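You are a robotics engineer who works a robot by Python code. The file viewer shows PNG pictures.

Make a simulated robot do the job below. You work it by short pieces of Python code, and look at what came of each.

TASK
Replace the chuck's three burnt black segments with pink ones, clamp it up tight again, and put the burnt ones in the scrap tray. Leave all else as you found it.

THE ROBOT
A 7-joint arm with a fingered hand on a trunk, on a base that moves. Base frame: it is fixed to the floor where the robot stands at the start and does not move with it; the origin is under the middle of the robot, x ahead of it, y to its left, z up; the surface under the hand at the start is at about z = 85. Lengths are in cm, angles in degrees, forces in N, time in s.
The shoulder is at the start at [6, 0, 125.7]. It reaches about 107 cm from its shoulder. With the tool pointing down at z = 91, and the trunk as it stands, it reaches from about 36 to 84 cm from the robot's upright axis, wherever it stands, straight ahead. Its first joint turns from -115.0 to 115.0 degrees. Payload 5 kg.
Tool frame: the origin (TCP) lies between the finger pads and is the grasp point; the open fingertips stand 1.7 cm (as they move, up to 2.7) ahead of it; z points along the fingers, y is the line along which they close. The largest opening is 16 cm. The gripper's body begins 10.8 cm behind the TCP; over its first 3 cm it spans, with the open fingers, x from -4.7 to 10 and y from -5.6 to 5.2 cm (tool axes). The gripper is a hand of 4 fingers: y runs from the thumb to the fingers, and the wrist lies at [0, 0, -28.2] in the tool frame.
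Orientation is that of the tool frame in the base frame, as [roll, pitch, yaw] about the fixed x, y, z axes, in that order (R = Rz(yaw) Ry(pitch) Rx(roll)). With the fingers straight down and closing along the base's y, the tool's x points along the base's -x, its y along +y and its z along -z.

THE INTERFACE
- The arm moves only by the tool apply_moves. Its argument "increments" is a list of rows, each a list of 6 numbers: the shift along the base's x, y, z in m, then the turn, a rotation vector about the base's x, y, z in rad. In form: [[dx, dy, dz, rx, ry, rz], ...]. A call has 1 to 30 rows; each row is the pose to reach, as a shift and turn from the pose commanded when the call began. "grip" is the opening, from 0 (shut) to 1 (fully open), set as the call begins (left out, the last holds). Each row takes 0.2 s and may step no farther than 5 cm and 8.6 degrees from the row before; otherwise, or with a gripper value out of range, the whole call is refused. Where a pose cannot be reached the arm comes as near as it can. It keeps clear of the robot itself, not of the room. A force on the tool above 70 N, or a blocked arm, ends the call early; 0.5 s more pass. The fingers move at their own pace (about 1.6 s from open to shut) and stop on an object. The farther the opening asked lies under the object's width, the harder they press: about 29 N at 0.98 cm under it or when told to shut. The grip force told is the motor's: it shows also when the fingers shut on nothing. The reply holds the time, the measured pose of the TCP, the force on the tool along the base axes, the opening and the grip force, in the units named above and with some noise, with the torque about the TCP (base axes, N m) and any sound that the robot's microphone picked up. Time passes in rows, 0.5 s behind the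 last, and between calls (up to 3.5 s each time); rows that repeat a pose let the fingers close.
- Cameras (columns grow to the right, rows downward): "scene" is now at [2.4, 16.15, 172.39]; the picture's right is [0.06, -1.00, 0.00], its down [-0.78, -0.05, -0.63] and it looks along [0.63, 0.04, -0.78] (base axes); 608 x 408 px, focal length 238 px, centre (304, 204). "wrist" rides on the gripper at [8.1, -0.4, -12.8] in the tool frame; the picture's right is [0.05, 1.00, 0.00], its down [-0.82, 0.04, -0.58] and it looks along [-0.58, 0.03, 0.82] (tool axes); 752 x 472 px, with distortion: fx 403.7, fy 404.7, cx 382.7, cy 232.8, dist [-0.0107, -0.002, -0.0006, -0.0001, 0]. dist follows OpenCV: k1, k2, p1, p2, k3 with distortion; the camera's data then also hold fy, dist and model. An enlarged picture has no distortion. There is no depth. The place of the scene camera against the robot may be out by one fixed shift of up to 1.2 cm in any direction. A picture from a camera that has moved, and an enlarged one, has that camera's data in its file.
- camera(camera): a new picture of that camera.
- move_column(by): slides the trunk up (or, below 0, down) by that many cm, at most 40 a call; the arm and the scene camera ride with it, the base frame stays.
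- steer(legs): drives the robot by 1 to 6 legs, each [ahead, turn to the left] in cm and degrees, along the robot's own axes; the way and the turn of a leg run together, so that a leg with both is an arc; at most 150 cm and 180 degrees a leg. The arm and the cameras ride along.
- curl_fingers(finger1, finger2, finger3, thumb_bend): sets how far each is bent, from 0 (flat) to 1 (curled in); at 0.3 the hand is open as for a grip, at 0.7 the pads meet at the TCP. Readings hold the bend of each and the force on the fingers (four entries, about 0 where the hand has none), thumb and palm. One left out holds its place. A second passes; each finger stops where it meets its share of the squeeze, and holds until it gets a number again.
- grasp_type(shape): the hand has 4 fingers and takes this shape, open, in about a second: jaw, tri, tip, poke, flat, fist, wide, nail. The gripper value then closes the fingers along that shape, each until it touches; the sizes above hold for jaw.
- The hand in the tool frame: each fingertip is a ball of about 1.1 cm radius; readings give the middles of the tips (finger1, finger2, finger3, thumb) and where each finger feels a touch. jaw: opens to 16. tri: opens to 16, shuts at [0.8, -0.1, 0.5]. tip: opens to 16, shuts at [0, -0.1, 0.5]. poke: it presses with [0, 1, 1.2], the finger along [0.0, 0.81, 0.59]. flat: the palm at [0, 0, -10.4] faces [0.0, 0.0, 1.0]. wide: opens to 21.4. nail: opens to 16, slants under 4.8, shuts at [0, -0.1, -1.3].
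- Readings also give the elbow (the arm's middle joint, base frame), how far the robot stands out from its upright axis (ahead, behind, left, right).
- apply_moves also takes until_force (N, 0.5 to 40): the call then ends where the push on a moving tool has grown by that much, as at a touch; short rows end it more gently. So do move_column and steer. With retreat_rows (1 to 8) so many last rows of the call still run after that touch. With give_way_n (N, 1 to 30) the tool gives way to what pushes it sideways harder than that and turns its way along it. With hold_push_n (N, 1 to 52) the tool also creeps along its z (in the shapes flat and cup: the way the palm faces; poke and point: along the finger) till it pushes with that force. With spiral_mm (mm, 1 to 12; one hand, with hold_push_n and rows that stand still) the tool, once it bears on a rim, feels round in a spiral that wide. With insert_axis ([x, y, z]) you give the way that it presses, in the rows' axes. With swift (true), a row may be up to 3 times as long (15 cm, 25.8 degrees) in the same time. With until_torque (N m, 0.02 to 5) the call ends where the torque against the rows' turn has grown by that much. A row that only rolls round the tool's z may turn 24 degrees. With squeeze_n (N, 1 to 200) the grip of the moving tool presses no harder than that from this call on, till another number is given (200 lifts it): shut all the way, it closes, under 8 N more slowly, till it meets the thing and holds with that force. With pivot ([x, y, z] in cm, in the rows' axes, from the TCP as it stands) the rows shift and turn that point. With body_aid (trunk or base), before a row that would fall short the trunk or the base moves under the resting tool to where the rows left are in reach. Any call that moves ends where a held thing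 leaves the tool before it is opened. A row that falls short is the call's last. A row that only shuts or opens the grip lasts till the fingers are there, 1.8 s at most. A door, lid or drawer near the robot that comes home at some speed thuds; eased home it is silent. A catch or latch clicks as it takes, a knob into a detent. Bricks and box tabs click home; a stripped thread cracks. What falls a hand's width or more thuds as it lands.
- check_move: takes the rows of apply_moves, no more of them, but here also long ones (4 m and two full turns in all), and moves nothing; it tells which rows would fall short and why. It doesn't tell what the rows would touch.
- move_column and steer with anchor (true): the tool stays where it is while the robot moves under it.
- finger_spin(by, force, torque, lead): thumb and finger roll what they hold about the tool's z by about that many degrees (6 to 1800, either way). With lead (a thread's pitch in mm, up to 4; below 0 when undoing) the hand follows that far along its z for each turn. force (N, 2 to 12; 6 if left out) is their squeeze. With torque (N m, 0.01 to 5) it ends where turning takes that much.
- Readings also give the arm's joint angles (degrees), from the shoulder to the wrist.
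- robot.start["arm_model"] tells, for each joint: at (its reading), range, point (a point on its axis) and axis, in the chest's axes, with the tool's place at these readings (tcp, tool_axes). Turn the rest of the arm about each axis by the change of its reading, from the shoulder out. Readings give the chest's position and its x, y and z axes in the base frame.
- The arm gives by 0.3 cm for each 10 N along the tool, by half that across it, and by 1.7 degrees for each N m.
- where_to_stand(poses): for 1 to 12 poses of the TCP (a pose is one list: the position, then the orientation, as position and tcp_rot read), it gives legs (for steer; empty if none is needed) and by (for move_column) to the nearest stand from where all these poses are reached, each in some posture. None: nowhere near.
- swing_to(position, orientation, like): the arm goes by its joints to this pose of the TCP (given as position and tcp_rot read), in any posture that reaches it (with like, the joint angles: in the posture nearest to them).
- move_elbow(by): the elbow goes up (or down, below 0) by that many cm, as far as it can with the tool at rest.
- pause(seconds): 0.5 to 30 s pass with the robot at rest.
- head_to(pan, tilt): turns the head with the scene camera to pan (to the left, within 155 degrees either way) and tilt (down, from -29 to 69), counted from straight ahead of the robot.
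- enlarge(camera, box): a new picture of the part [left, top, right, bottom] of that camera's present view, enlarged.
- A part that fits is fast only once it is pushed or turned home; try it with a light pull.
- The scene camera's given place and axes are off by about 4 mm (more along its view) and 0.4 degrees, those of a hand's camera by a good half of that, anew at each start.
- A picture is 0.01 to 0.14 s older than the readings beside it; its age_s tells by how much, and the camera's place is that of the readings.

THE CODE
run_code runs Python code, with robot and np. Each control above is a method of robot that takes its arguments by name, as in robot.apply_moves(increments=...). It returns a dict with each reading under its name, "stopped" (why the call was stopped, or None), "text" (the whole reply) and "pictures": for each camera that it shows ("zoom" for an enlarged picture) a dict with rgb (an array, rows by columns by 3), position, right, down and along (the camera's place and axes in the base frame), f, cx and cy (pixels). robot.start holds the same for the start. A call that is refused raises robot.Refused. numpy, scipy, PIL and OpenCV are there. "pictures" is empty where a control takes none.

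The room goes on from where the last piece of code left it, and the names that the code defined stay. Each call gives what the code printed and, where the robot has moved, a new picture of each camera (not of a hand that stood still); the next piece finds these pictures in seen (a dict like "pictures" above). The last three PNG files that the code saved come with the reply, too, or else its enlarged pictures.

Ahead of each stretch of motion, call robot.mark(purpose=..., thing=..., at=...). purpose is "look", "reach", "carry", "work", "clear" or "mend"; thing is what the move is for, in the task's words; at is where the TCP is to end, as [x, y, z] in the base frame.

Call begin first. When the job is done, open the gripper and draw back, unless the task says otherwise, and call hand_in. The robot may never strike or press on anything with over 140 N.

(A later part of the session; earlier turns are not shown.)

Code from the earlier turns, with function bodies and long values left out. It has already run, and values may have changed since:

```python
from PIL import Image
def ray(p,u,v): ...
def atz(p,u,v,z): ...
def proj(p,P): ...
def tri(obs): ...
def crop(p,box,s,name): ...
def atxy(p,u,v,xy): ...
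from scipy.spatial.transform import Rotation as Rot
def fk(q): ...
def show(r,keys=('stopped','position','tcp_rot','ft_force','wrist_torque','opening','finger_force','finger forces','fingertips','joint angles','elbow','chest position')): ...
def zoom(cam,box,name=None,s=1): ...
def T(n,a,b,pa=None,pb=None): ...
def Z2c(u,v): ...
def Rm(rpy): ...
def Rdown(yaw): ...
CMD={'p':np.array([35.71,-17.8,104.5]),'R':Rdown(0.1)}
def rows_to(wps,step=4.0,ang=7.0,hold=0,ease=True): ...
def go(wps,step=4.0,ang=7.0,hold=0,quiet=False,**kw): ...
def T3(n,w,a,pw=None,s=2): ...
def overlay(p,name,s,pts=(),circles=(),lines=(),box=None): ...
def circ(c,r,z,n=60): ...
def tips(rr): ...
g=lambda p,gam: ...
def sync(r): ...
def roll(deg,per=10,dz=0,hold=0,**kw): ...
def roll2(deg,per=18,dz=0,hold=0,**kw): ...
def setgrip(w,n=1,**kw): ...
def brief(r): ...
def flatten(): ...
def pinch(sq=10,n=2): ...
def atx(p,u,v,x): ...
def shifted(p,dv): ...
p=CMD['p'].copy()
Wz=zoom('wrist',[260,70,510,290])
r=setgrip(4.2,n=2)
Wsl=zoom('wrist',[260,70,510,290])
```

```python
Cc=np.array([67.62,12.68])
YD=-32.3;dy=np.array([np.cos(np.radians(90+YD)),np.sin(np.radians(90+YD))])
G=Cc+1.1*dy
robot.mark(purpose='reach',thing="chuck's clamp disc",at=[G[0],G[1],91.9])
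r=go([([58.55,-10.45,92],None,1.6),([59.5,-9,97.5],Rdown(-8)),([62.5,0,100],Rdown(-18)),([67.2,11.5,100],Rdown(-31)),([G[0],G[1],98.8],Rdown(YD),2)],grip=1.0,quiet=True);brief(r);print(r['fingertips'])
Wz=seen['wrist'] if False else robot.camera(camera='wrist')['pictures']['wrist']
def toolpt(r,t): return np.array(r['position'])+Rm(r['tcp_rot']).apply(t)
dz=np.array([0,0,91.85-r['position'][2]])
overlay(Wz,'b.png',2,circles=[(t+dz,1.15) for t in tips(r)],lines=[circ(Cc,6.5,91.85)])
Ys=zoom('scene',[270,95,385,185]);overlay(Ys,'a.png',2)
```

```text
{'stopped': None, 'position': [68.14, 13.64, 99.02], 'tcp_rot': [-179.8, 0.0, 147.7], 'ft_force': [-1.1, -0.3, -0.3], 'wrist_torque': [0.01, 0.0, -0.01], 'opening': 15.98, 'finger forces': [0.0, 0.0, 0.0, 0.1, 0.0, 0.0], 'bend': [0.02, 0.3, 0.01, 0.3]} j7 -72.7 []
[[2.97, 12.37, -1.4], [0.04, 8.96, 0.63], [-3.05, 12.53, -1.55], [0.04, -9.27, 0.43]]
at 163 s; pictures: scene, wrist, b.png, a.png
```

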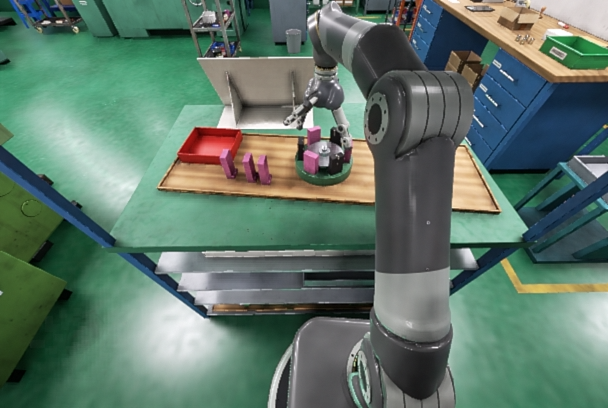

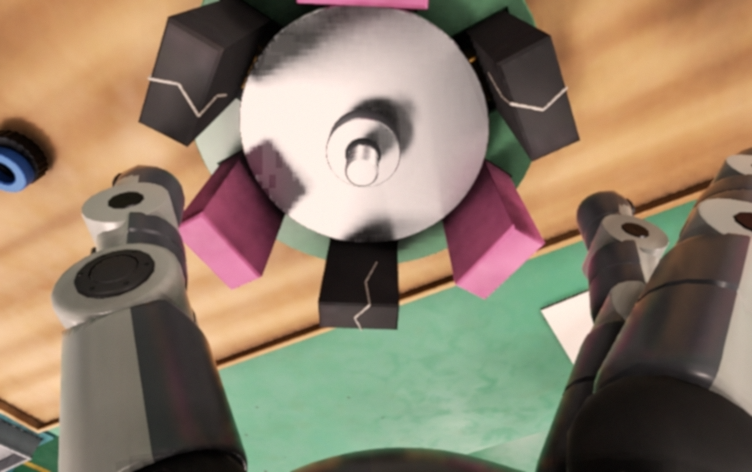

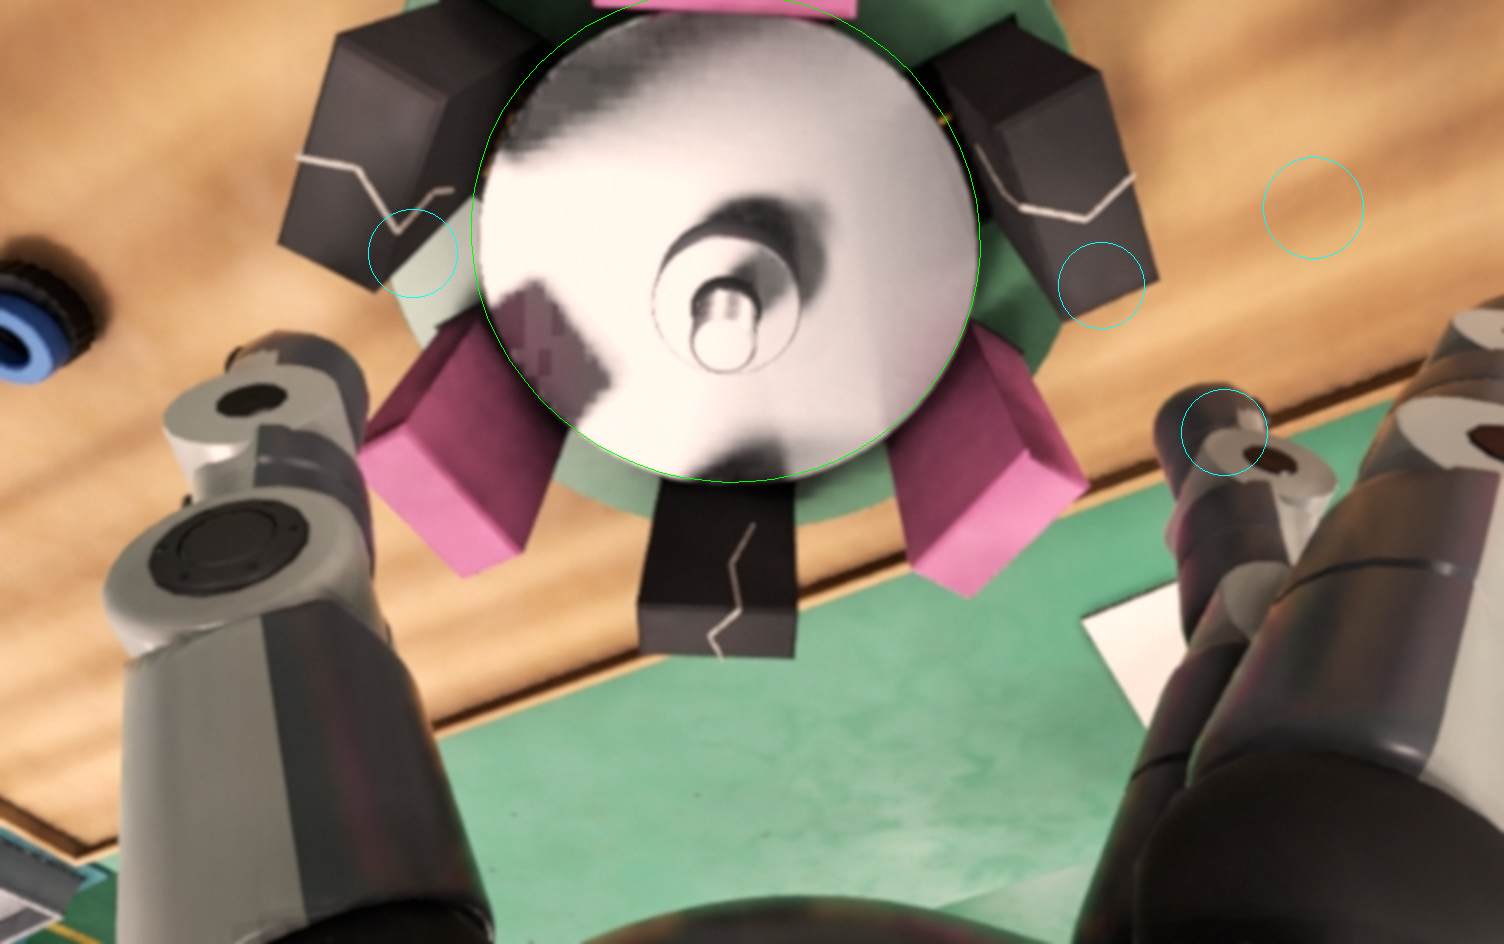

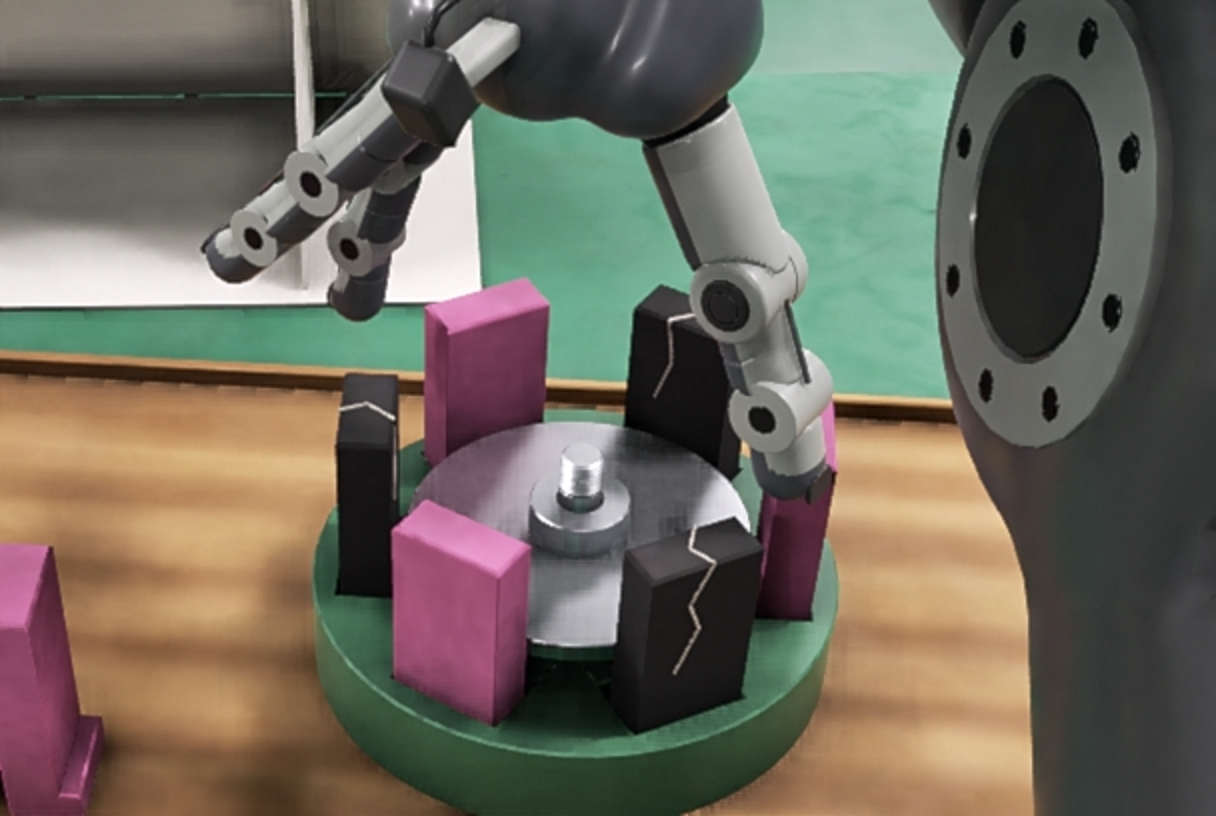

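```python
r=go([([G[0],G[1],94.0],None,1.0),([G[0],G[1],91.75],None,0.4)],until_force=3,quiet=True);brief(r);print(r['fingertips'])
Wz=robot.camera(camera='wrist')['pictures']['wrist']
overlay(Wz,'b.png',2,circles=[(t,1.15) for t in tips(r)],lines=[circ(Cc,6.5,91.85)])
Ys=zoom('scene',[274,110,375,178]);overlay(Ys,'a.png',2)
```

```text
{'stopped': None, 'position': [68.06, 13.65, 91.85], 'tcp_rot': [-179.9, -0.1, 147.9], 'ft_force': [0.8, -0.5, 1.5], 'wrist_torque': [0.01, 0.02, 0.03], 'opening': 15.98, 'finger forces': [0.8, 0.0, 0.2, 0.1, 0.6, 0.0], 'bend': [0.02, 0.3, 0.01, 0.3], 'touch': [[2.58, 7.68, -4.89], None, None, [1.41, -8.23, -2.73]]} j7 -66.9 []
[[2.97, 12.37, -1.4], [0.04, 8.96, 0.63], [-3.05, 12.53, -1.55], [0.04, -9.27, 0.43]]
at 166 s; pictures: scene, wrist, b.png, a.png
```

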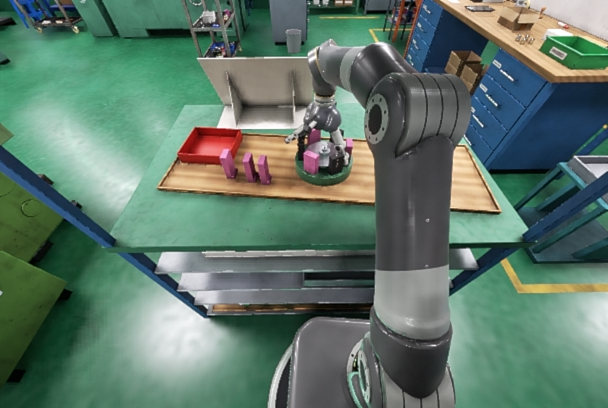

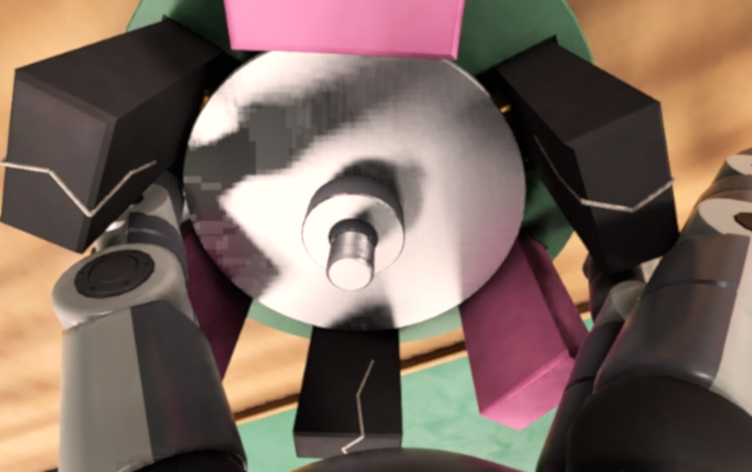

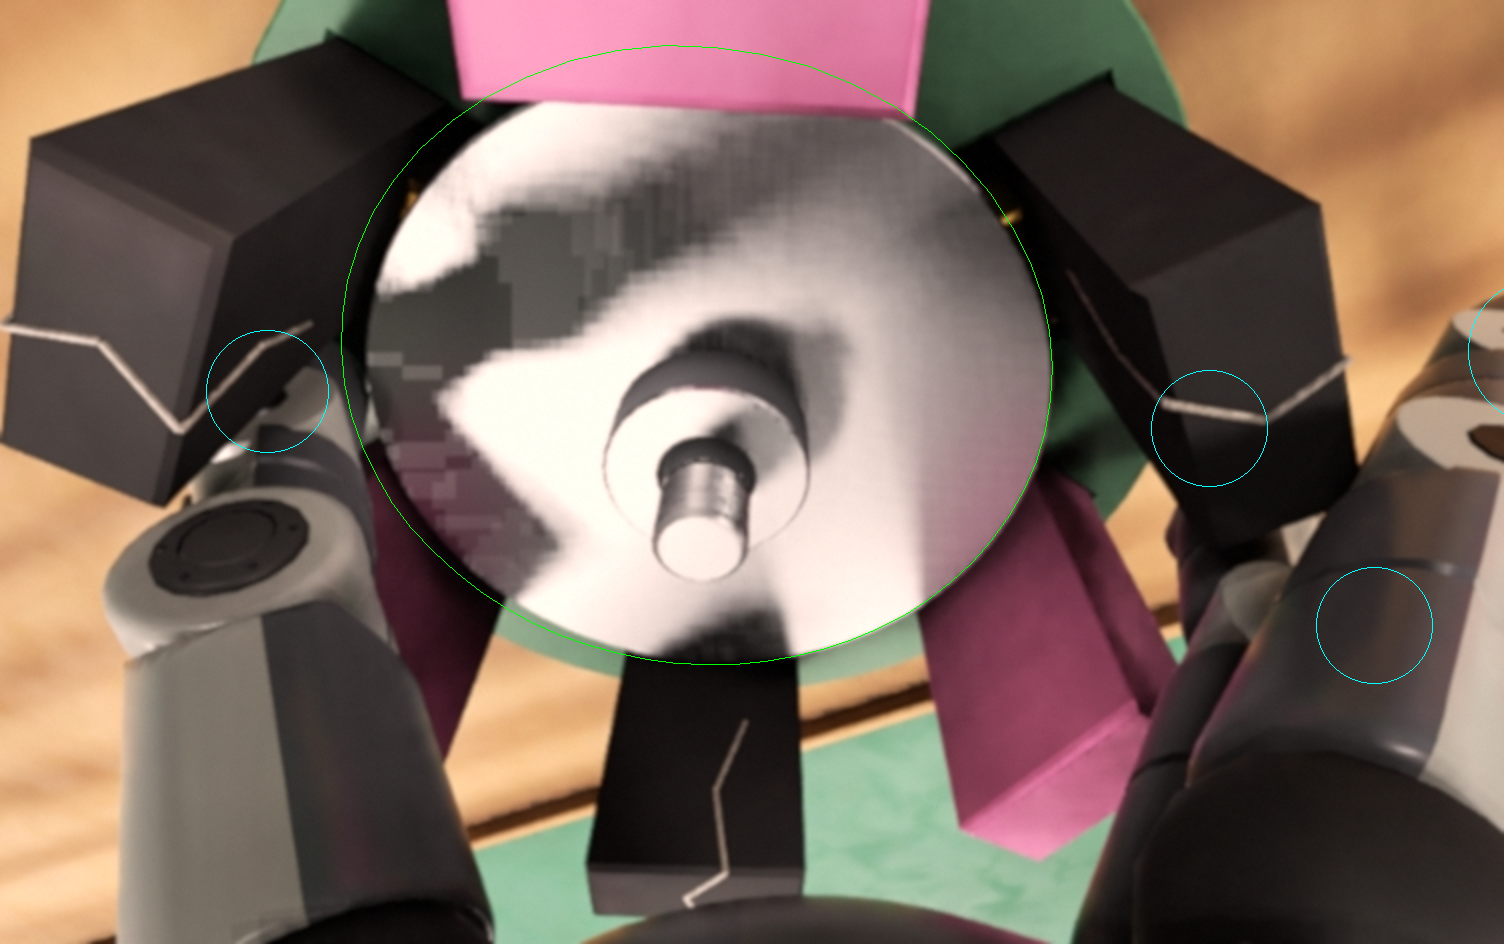

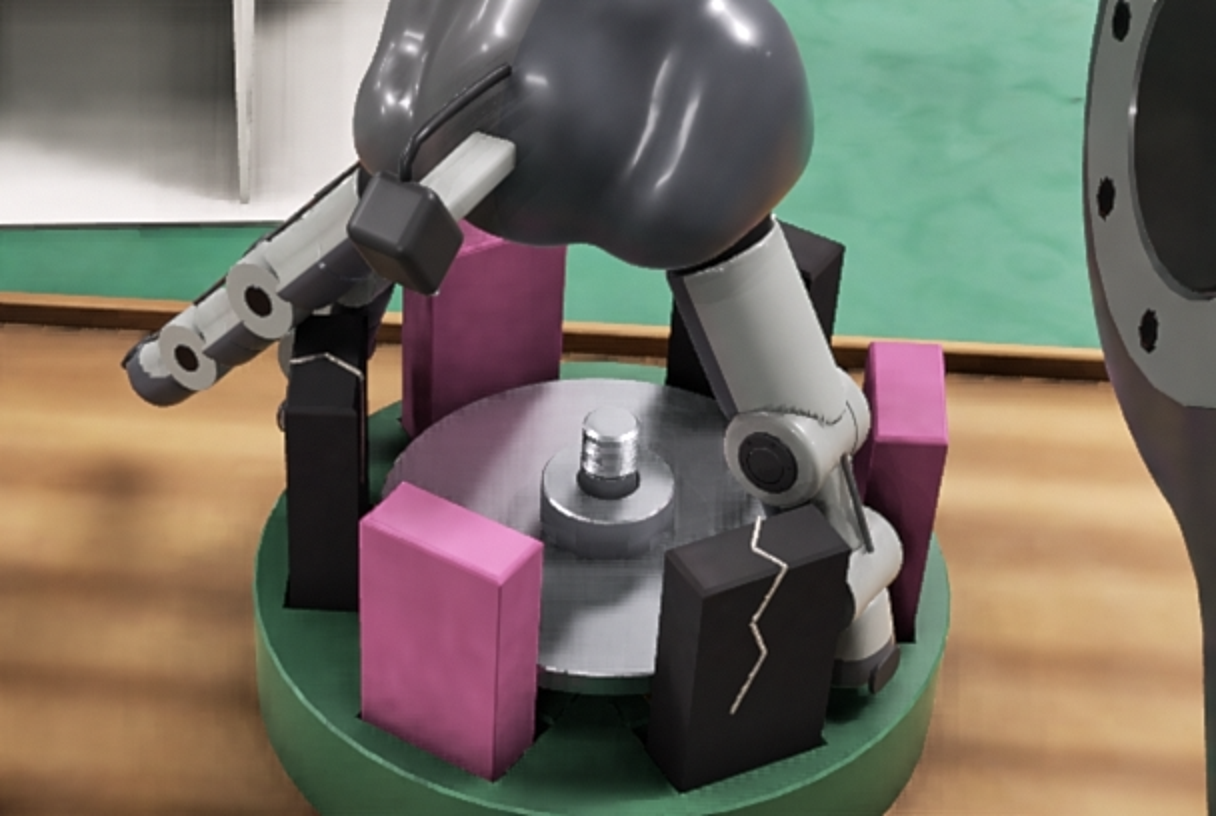

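```python
fw=np.array([np.cos(np.radians(YD)),np.sin(np.radians(YD)),0])
r=go([(CMD['p']+0.12*fw+[0,0,0.05],None)],grip=0,squeeze_n=18,hold=2,quiet=True);brief(r);print(r['fingertips'])
Wd1=robot.camera(camera='wrist')['pictures']['wrist']
```

```text
{'stopped': None, 'position': [68.29, 13.61, 91.78], 'tcp_rot': [-179.9, 0.0, 147.9], 'mean force': [-0.25, 0.6, 0.41], 'ft_force': [1.8, 0.6, 0.2], 'wrist_torque': [0.01, -0.03, 0.03], 'opening': 14.65, 'finger forces': [0.7, 0.1, 0.0, 0.0, 0.0, 0.0], 'bend': [0.02, 0.36, 0.01, 0.31], 'touch': [[2.63, 7.61, -4.81], None, None, None]} j7 -67.0 []
[[3.0, 12.25, -1.24], [0.0, 7.73, 0.72], [-3.05, 12.53, -1.55], [-0.02, -9.08, 0.42]]
at 167 s; pictures: scene, wrist
```

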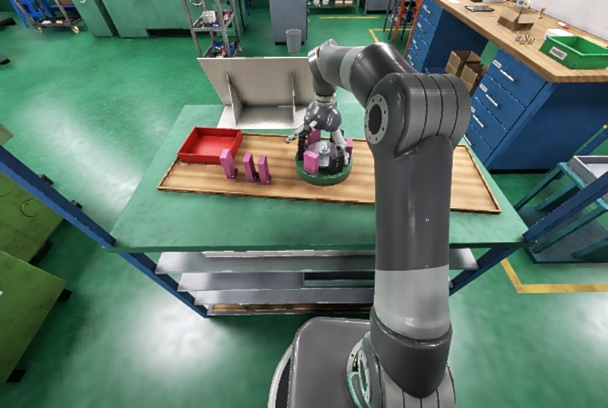

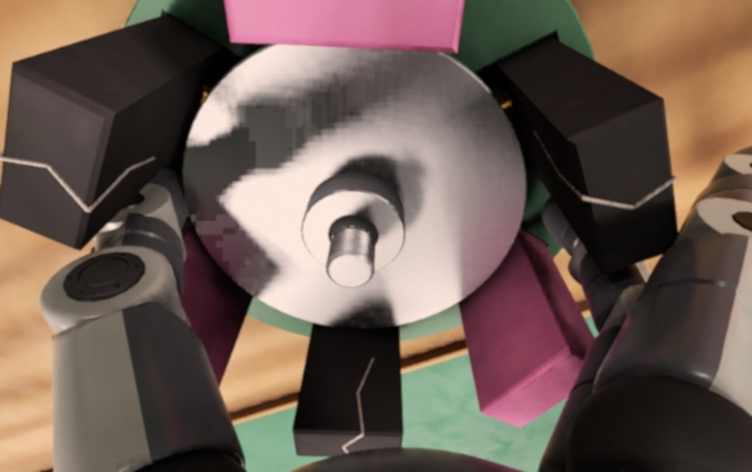

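```python
r=robot.pause(seconds=1.0);brief(r);print(r['fingertips'])
```

```text
{'stopped': None, 'position': [68.21, 13.9, 91.85], 'tcp_rot': [179.8, -0.3, 147.7], 'mean force': [0.63, 1.66, 1.01], 'ft_force': [1.1, 3.0, 1.5], 'wrist_torque': [0.27, -0.08, -0.04], 'opening': 12.24, 'finger forces': [7.1, 15.7, 2.2, 0.0, 16.9, 0.0], 'bend': [0.1, 0.45, 0.13, 0.33], 'touch': [[2.54, 7.12, -4.83], [-0.11, 5.42, 0.74], [-2.6, 7.4, -4.86], [-0.14, -7.79, 0.15]]} j7 -67.0 []
[[3.01, 11.42, -0.54], [0.0, 6.17, 0.63], [-2.95, 11.13, -0.52], [-0.04, -8.9, 0.41]]
at 169 s; pictures: scene, wrist
```

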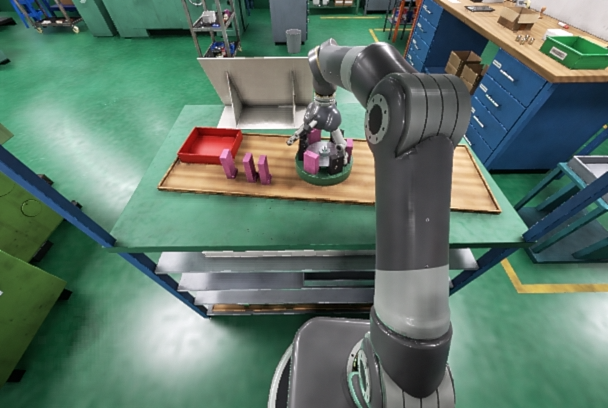

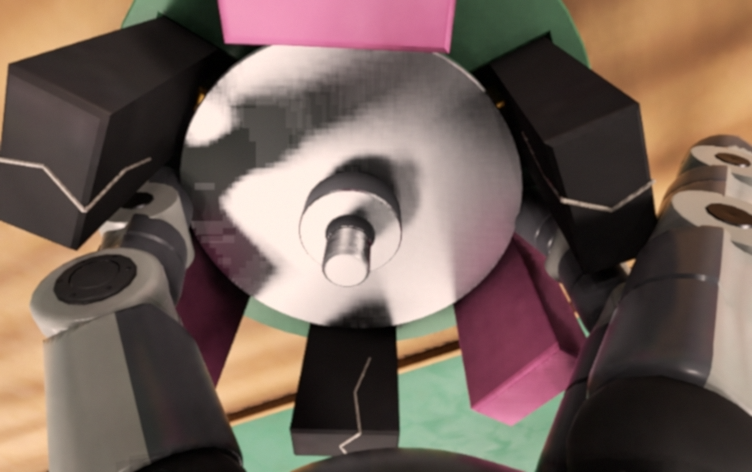

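```python
r=robot.curl_fingers(finger1=0,finger3=0);brief(r)
if max(r['bend'][0],r['bend'][2])>0.06: r=robot.curl_fingers(finger1=0,finger3=0);brief(r)
print(r['fingertips'])
DISC_GRASP=dict(pos=np.array(r['position']),cmd=CMD['p'].copy(),rot=r['tcp_rot'],tips=r['fingertips'])
Wd1=robot.camera(camera='wrist')['pictures']['wrist']
robot.mark(purpose='carry',thing="chuck's clamp disc",at=[70.5,-12,88])
p=CMD['p'].copy()
r=go([(p+[0,0,0.9],None,0.3)],until_force=12,hold=2,quiet=True);brief(r);print(r['fingertips'])
Ys=zoom('scene',[274,110,375,178]);overlay(Ys,'a.png',2)
```

```text
{'stopped': None, 'position': [68.21, 13.5, 91.82], 'tcp_rot': [-179.9, -0.1, 147.8], 'mean force': [0.6, 1.96, 1.17], 'ft_force': [-0.1, 2.1, 0.0], 'wrist_torque': [-0.03, -0.02, 0.01], 'opening': 19.72, 'finger forces': [0.6, 17.6, 0.0, 0.0, 16.3, 0.0], 'bend': [0.03, 0.44, 0.0, 0.34], 'touch': [[2.59, 7.35, -4.86], [-0.07, 5.46, 0.64], None, [-0.11, -7.65, 0.18]]} j7 -67.0 []
[[3.02, 12.14, -1.21], [0.02, 6.22, 0.56], [-2.97, 12.54, -1.61], [0.02, -8.82, 0.56]]
{'stopped': None, 'position': [68.08, 13.85, 92.78], 'tcp_rot': [-179.0, 0.0, 147.8], 'mean force': [0.9, 3.15, -4.72], 'ft_force': [0.9, 4.7, -2.0], 'wrist_torque': [-0.49, 0.35, 0.07], 'opening': 19.72, 'finger forces': [0.0, 14.1, 0.1, 0.0, 10.4, 0.0], 'bend': [0.01, 0.45, 0.0, 0.34], 'touch': [None, [-0.11, 5.34, 0.69], None, [-0.15, -7.85, 1.22]]} j7 -67.8 []
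[[3.06, 12.41, -1.38], [0.0, 6.15, 0.67], [-2.97, 12.54, -1.61], [0.04, -8.54, 0.56]]
at 172 s; pictures: scene, wrist, a.png
```

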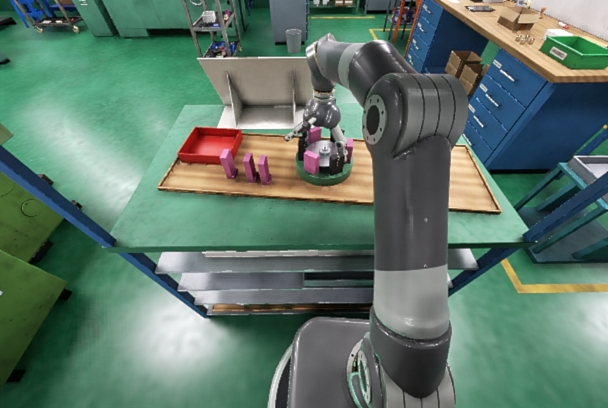

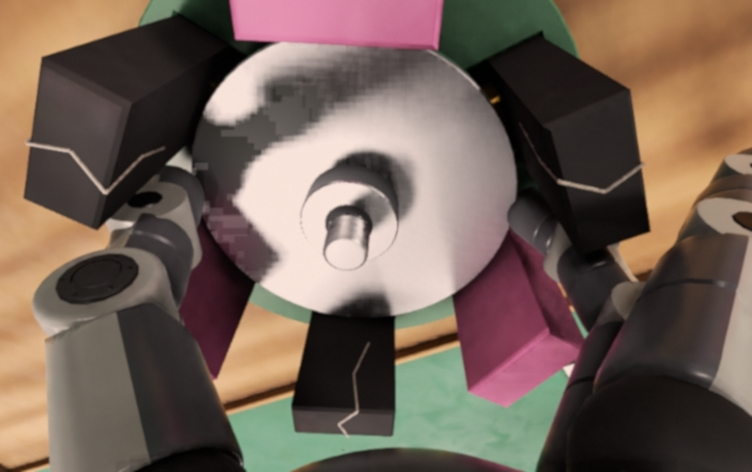

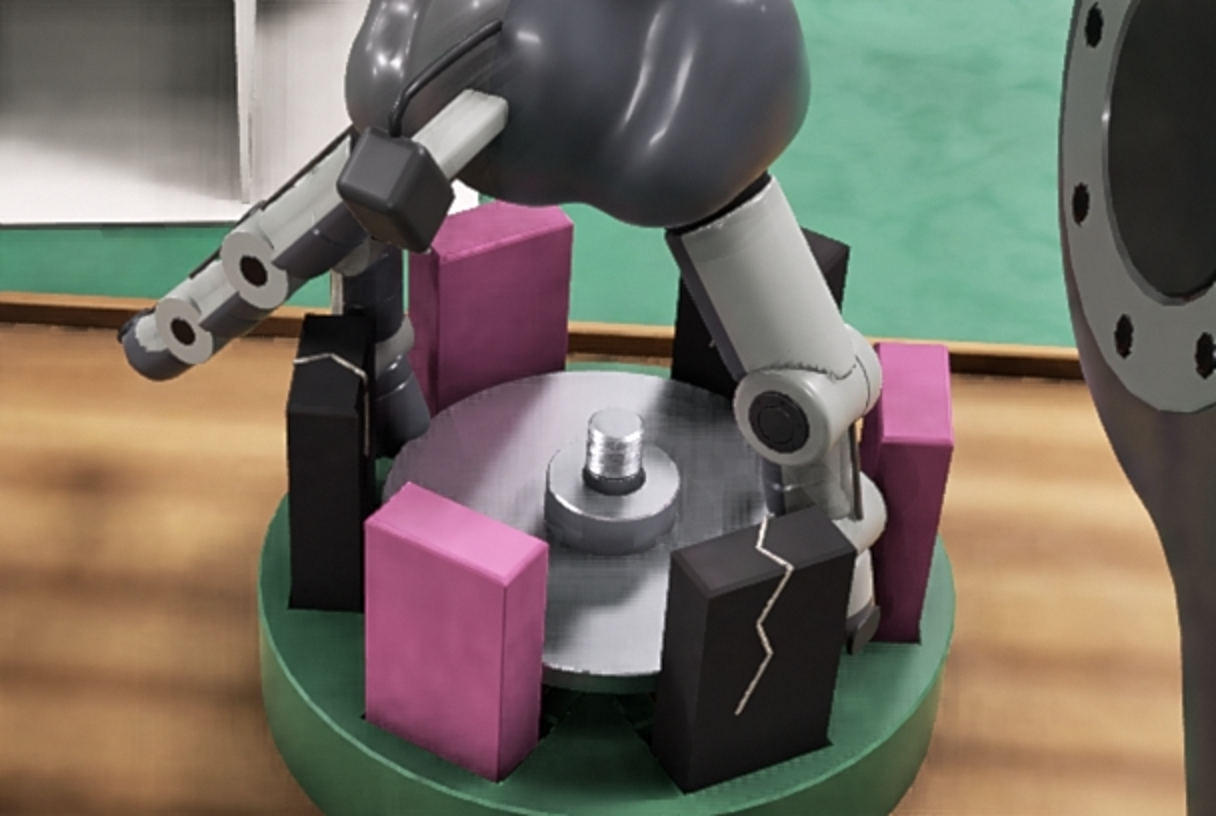

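```python
def zg(cam,box,name,gam=0.5,s=2):
    p=robot.enlarge(camera=cam,box=box)['pictures']['zoom']
    im=Image.fromarray(g(p,gam));im.resize((int(im.width*s),int(im.height*s)),Image.BICUBIC).save(name);return p
Wt1=zg('wrist',[430,30,590,160],'a.png',0.4,1.8)
Wt2=zg('wrist',[150,30,310,160],'b.png',0.4,1.8)
Yt=zg('scene',[305,155,345,182],'c.png',0.45,2)
```

```text
at 172 s; pictures: a.png, b.png, c.png
```

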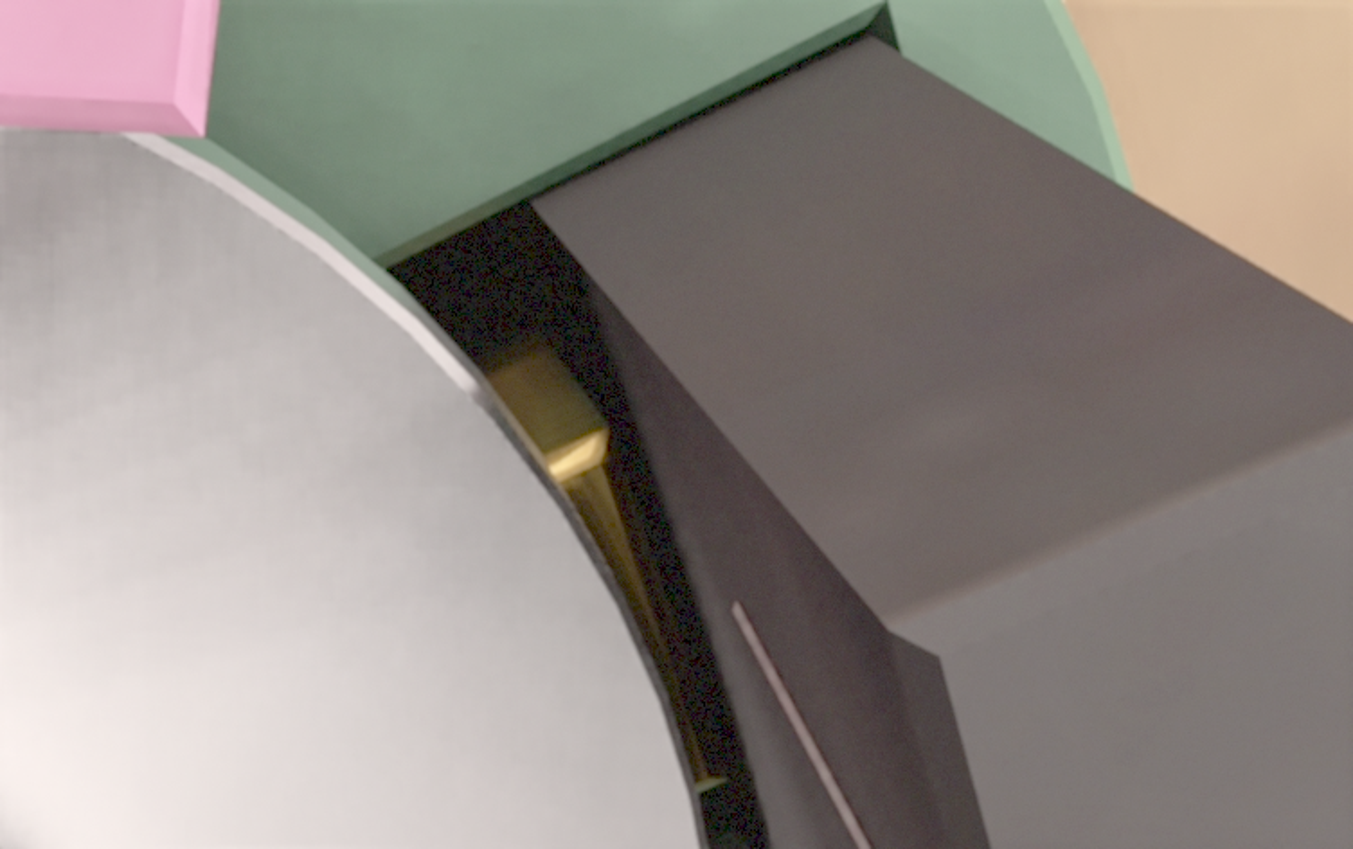

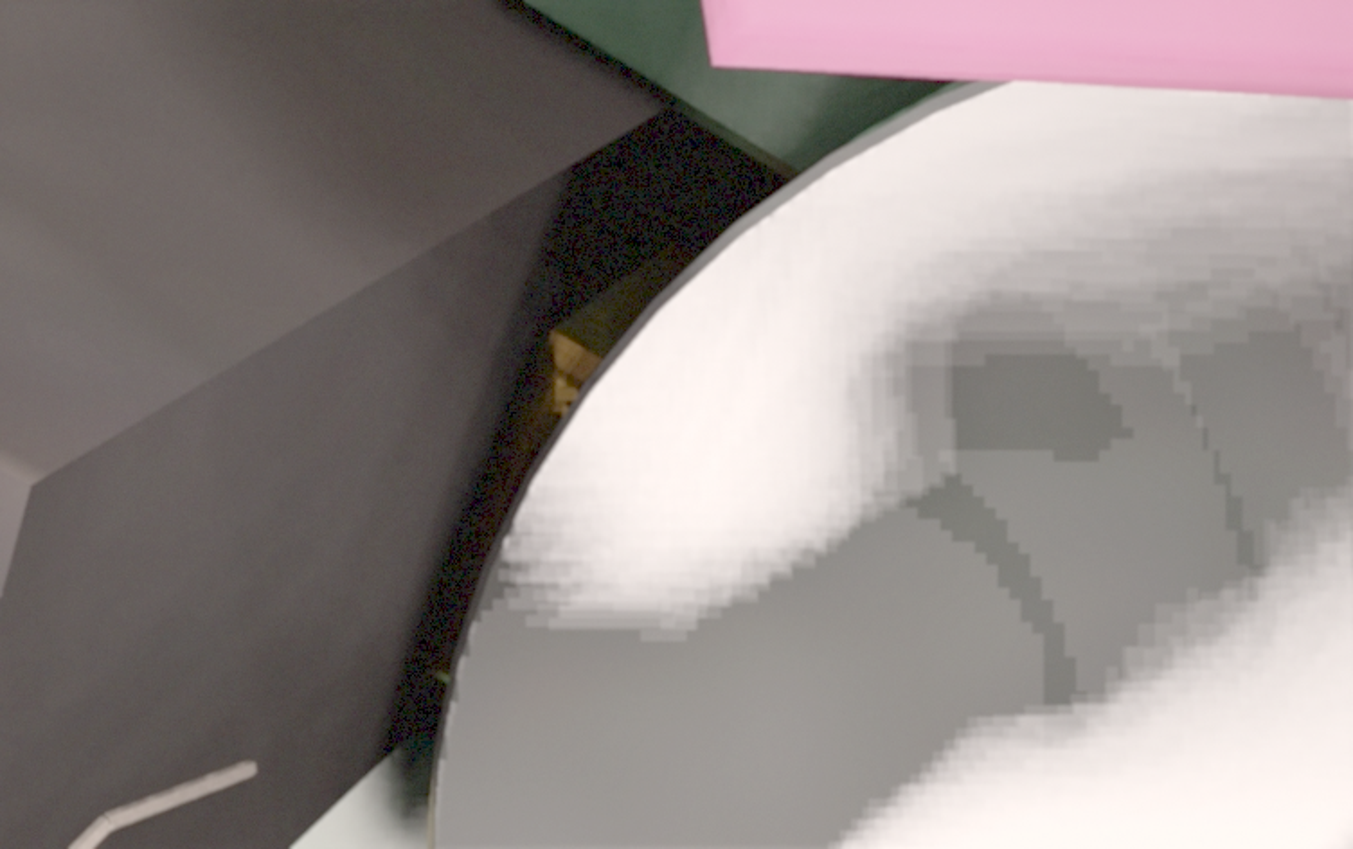

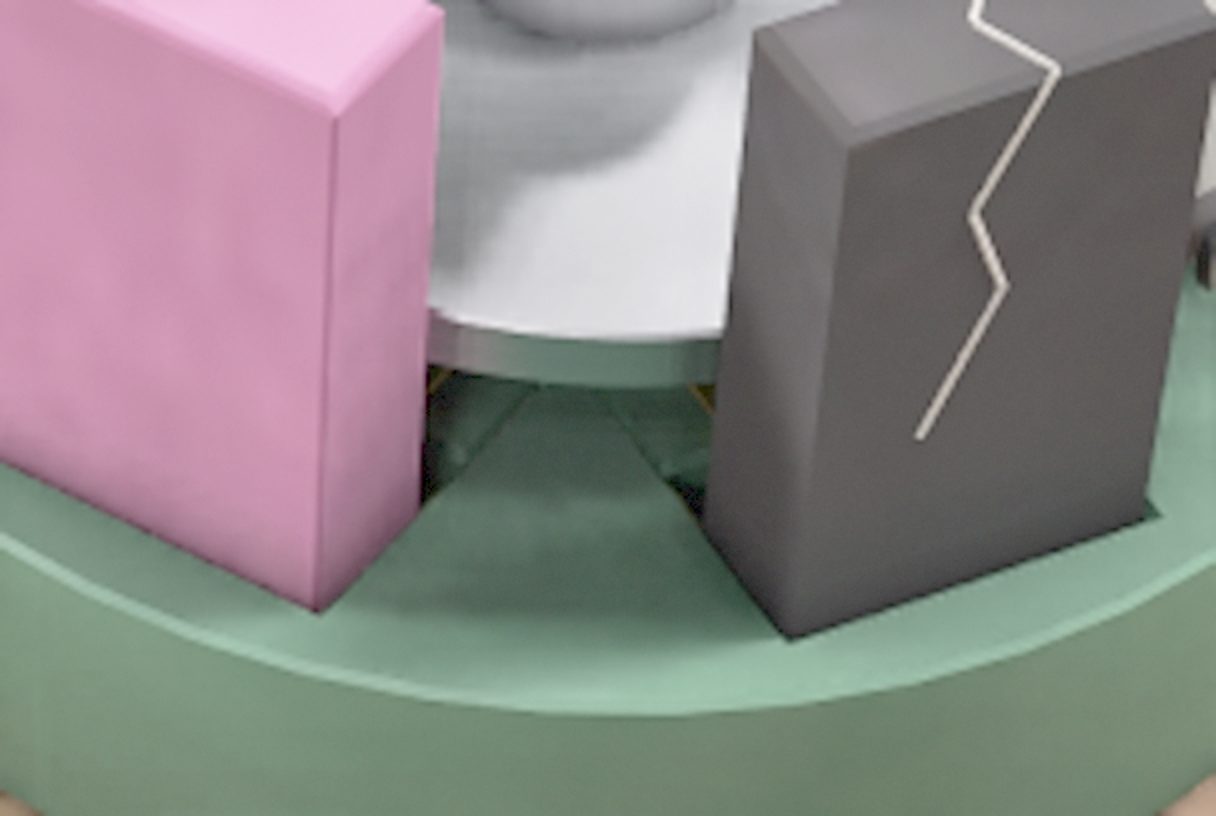

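```python
robot.mark(purpose='mend',thing="chuck's clamp disc",at=[68.2,13.6,91.8])
xt=Rdown(YD).apply([1,0,0])
def mom(r):
    F=np.array(r.get('mean force',r['ft_force']));Tq=np.array(r['wrist_torque'])
    return 'Fz %.1f Fy %.1f  Tx %.2f  W? %.1f'%(F[2],F[:2]@dy,Tq@xt,(Tq@xt-F[2]*0.073)/0.061)
print(mom(r))
for dzz in (0.2,0.15):
    r=go([(CMD['p']-[0,0,dzz],None)],hold=3,quiet=True);brief(r);print(mom(r))
    Ys=zoom('scene',[274,110,375,178]);overlay(Ys,'a%d.png'%(dzz*100),2,box=[150,140,460,400])
```

```text
Fz -4.7 Fy 3.1  Tx 0.60  W? 15.5
{'stopped': None, 'position': [68.08, 13.84, 92.77], 'tcp_rot': [-178.7, 0.1, 147.9], 'mean force': [0.9, 4.31, 2.91], 'ft_force': [1.2, 4.3, 3.6], 'wrist_torque': [-0.7, 0.45, 0.0], 'opening': 19.68, 'finger forces': [0.1, 14.2, 0.0, 0.0, 12.7, 0.0], 'bend': [0.01, 0.45, 0.0, 0.34], 'touch': [None, [-0.08, 5.36, 0.68], None, [-0.11, -7.81, 1.25]]} j7 -67.8 []
Fz 2.9 Fy 4.1  Tx 0.83  W? 10.2
{'stopped': None, 'position': [68.08, 13.81, 92.74], 'tcp_rot': [-178.5, 0.1, 147.8], 'mean force': [0.78, 4.43, 5.69], 'ft_force': [0.5, 4.4, 6.8], 'wrist_torque': [-0.77, 0.53, -0.02], 'opening': 19.69, 'finger forces': [0.1, 14.0, 0.0, 0.0, 14.3, 0.0], 'bend': [0.01, 0.45, 0.0, 0.34], 'touch': [None, [-0.1, 5.31, 0.66], None, [-0.03, -7.77, 1.17]]} j7 -67.7 []
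Fz 5.7 Fy 4.2  Tx 0.93  W? 8.5
at 174 s; pictures: scene, wrist, a20.png, a15.png
```

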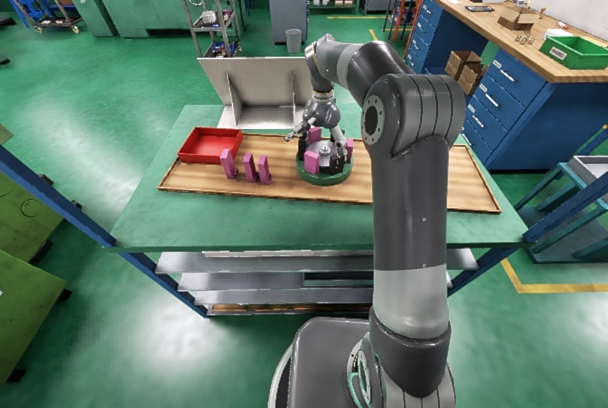

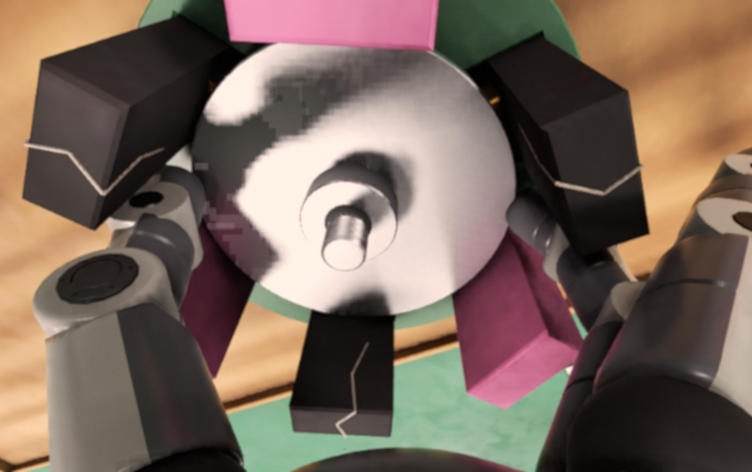

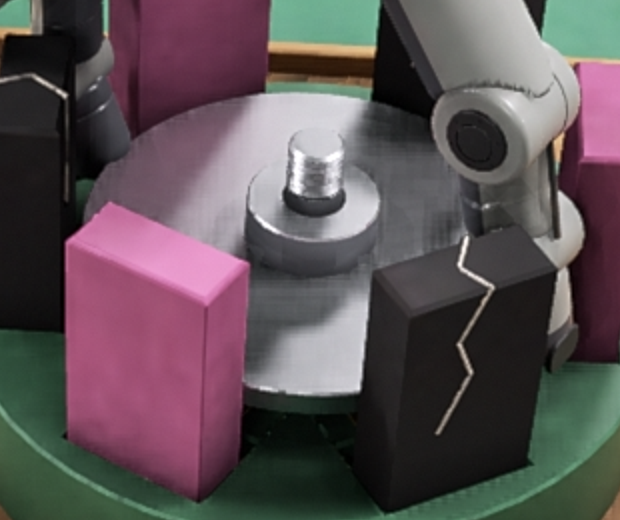

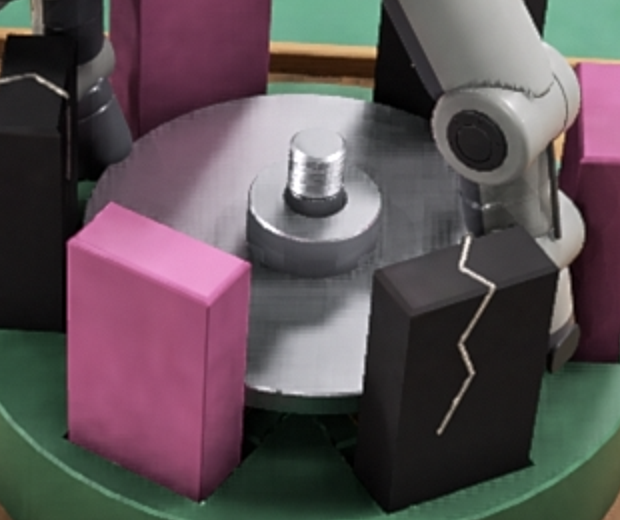

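```python
def Rtilt(yaw,phi):
    u=np.array([np.cos(np.radians(90+yaw)),np.sin(np.radians(90+yaw)),0]);z=np.array([0,0,1.])
    c,s=np.cos(np.radians(phi)),np.sin(np.radians(phi))
    y=c*u-s*z;zz=-s*u-c*z
    return Rot.from_matrix(np.stack([np.cross(y,zz),y,zz],1))
def rz(C_,yaw,rad,z): 
    return np.array([C_[0]+rad*np.cos(np.radians(90+yaw)),C_[1]+rad*np.sin(np.radians(90+yaw)),z])
print(CMD['p'])
r=setgrip(15.6,n=2);brief(r)
sync(r);CMD['R']=Rdown(YD)
Cc=np.array([67.62,12.66])
robot.mark(purpose='reach',thing="chuck's clamp disc",at=list(rz(Cc,YD,2.44,92.5)))
r=go([(rz(Cc,YD,1.2,95.2),Rdown(YD),1.5)],quiet=True)
r=go([(rz(Cc,YD,2.4,95.0),Rtilt(YD,9.7),0.6)],ang=3,grip=9.5/16,hold=2,quiet=True);brief(r);print(r['fingertips'])
Wz=robot.camera(camera='wrist')['pictures']['wrist']
dz=np.array([0,0,92.5-r['position'][2]])
print([np.round([(t+dz)[:2]-Cc][0]@dy,2) for t in tips(r)],[np.round((t+dz)[2],2) for t in tips(r)])
overlay(Wz,'b.png',2,circles=[(t+dz,1.15) for t in tips(r)],lines=[circ(Cc,6.5,91.82),circ(Cc,1.85,93.2),circ(Cc,0.7,95.3)])
Ys=zoom('scene',[274,110,375,178]);overlay(Ys,'a.png',2)
```

```text
[68.31 13.55 92.35]
{'stopped': None, 'position': [68.25, 13.57, 92.31], 'tcp_rot': [-179.9, 0.0, 147.9], 'mean force': [0.15, 1.22, 1.87], 'ft_force': [0.0, 1.2, 0.4], 'wrist_torque': [0.01, 0.01, 0.01], 'opening': 15.63, 'finger forces': [0.0, 0.0, 0.0, 0.0, 0.1, 0.1], 'bend': [0.03, 0.31, 0.01, 0.31]} j7 -67.4 []
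{'stopped': None, 'position': [68.84, 14.67, 95.04], 'tcp_rot': [-170.1, 0.1, 147.7], 'mean force': [0.12, -0.32, -0.17], 'ft_force': [0.4, -0.1, 0.5], 'wrist_torque': [-0.03, -0.01, 0.01], 'opening': 9.6, 'finger forces': [0.0, 0.0, 0.1, 0.0, 0.0, 0.1], 'bend': [0.04, 0.47, 0.03, 0.45]} j7 -74.5 []
[[3.02, 12.01, -1.07], [-0.06, 5.61, 0.65], [-2.93, 12.24, -1.21], [0.01, -6.23, 0.44]]
[np.float64(14.37), np.float64(7.77), np.float64(14.62), np.float64(-3.86)] [np.float64(91.48), np.float64(90.9), np.float64(91.59), np.float64(93.14)]
at 178 s; pictures: scene, wrist, b.png, a.png
```

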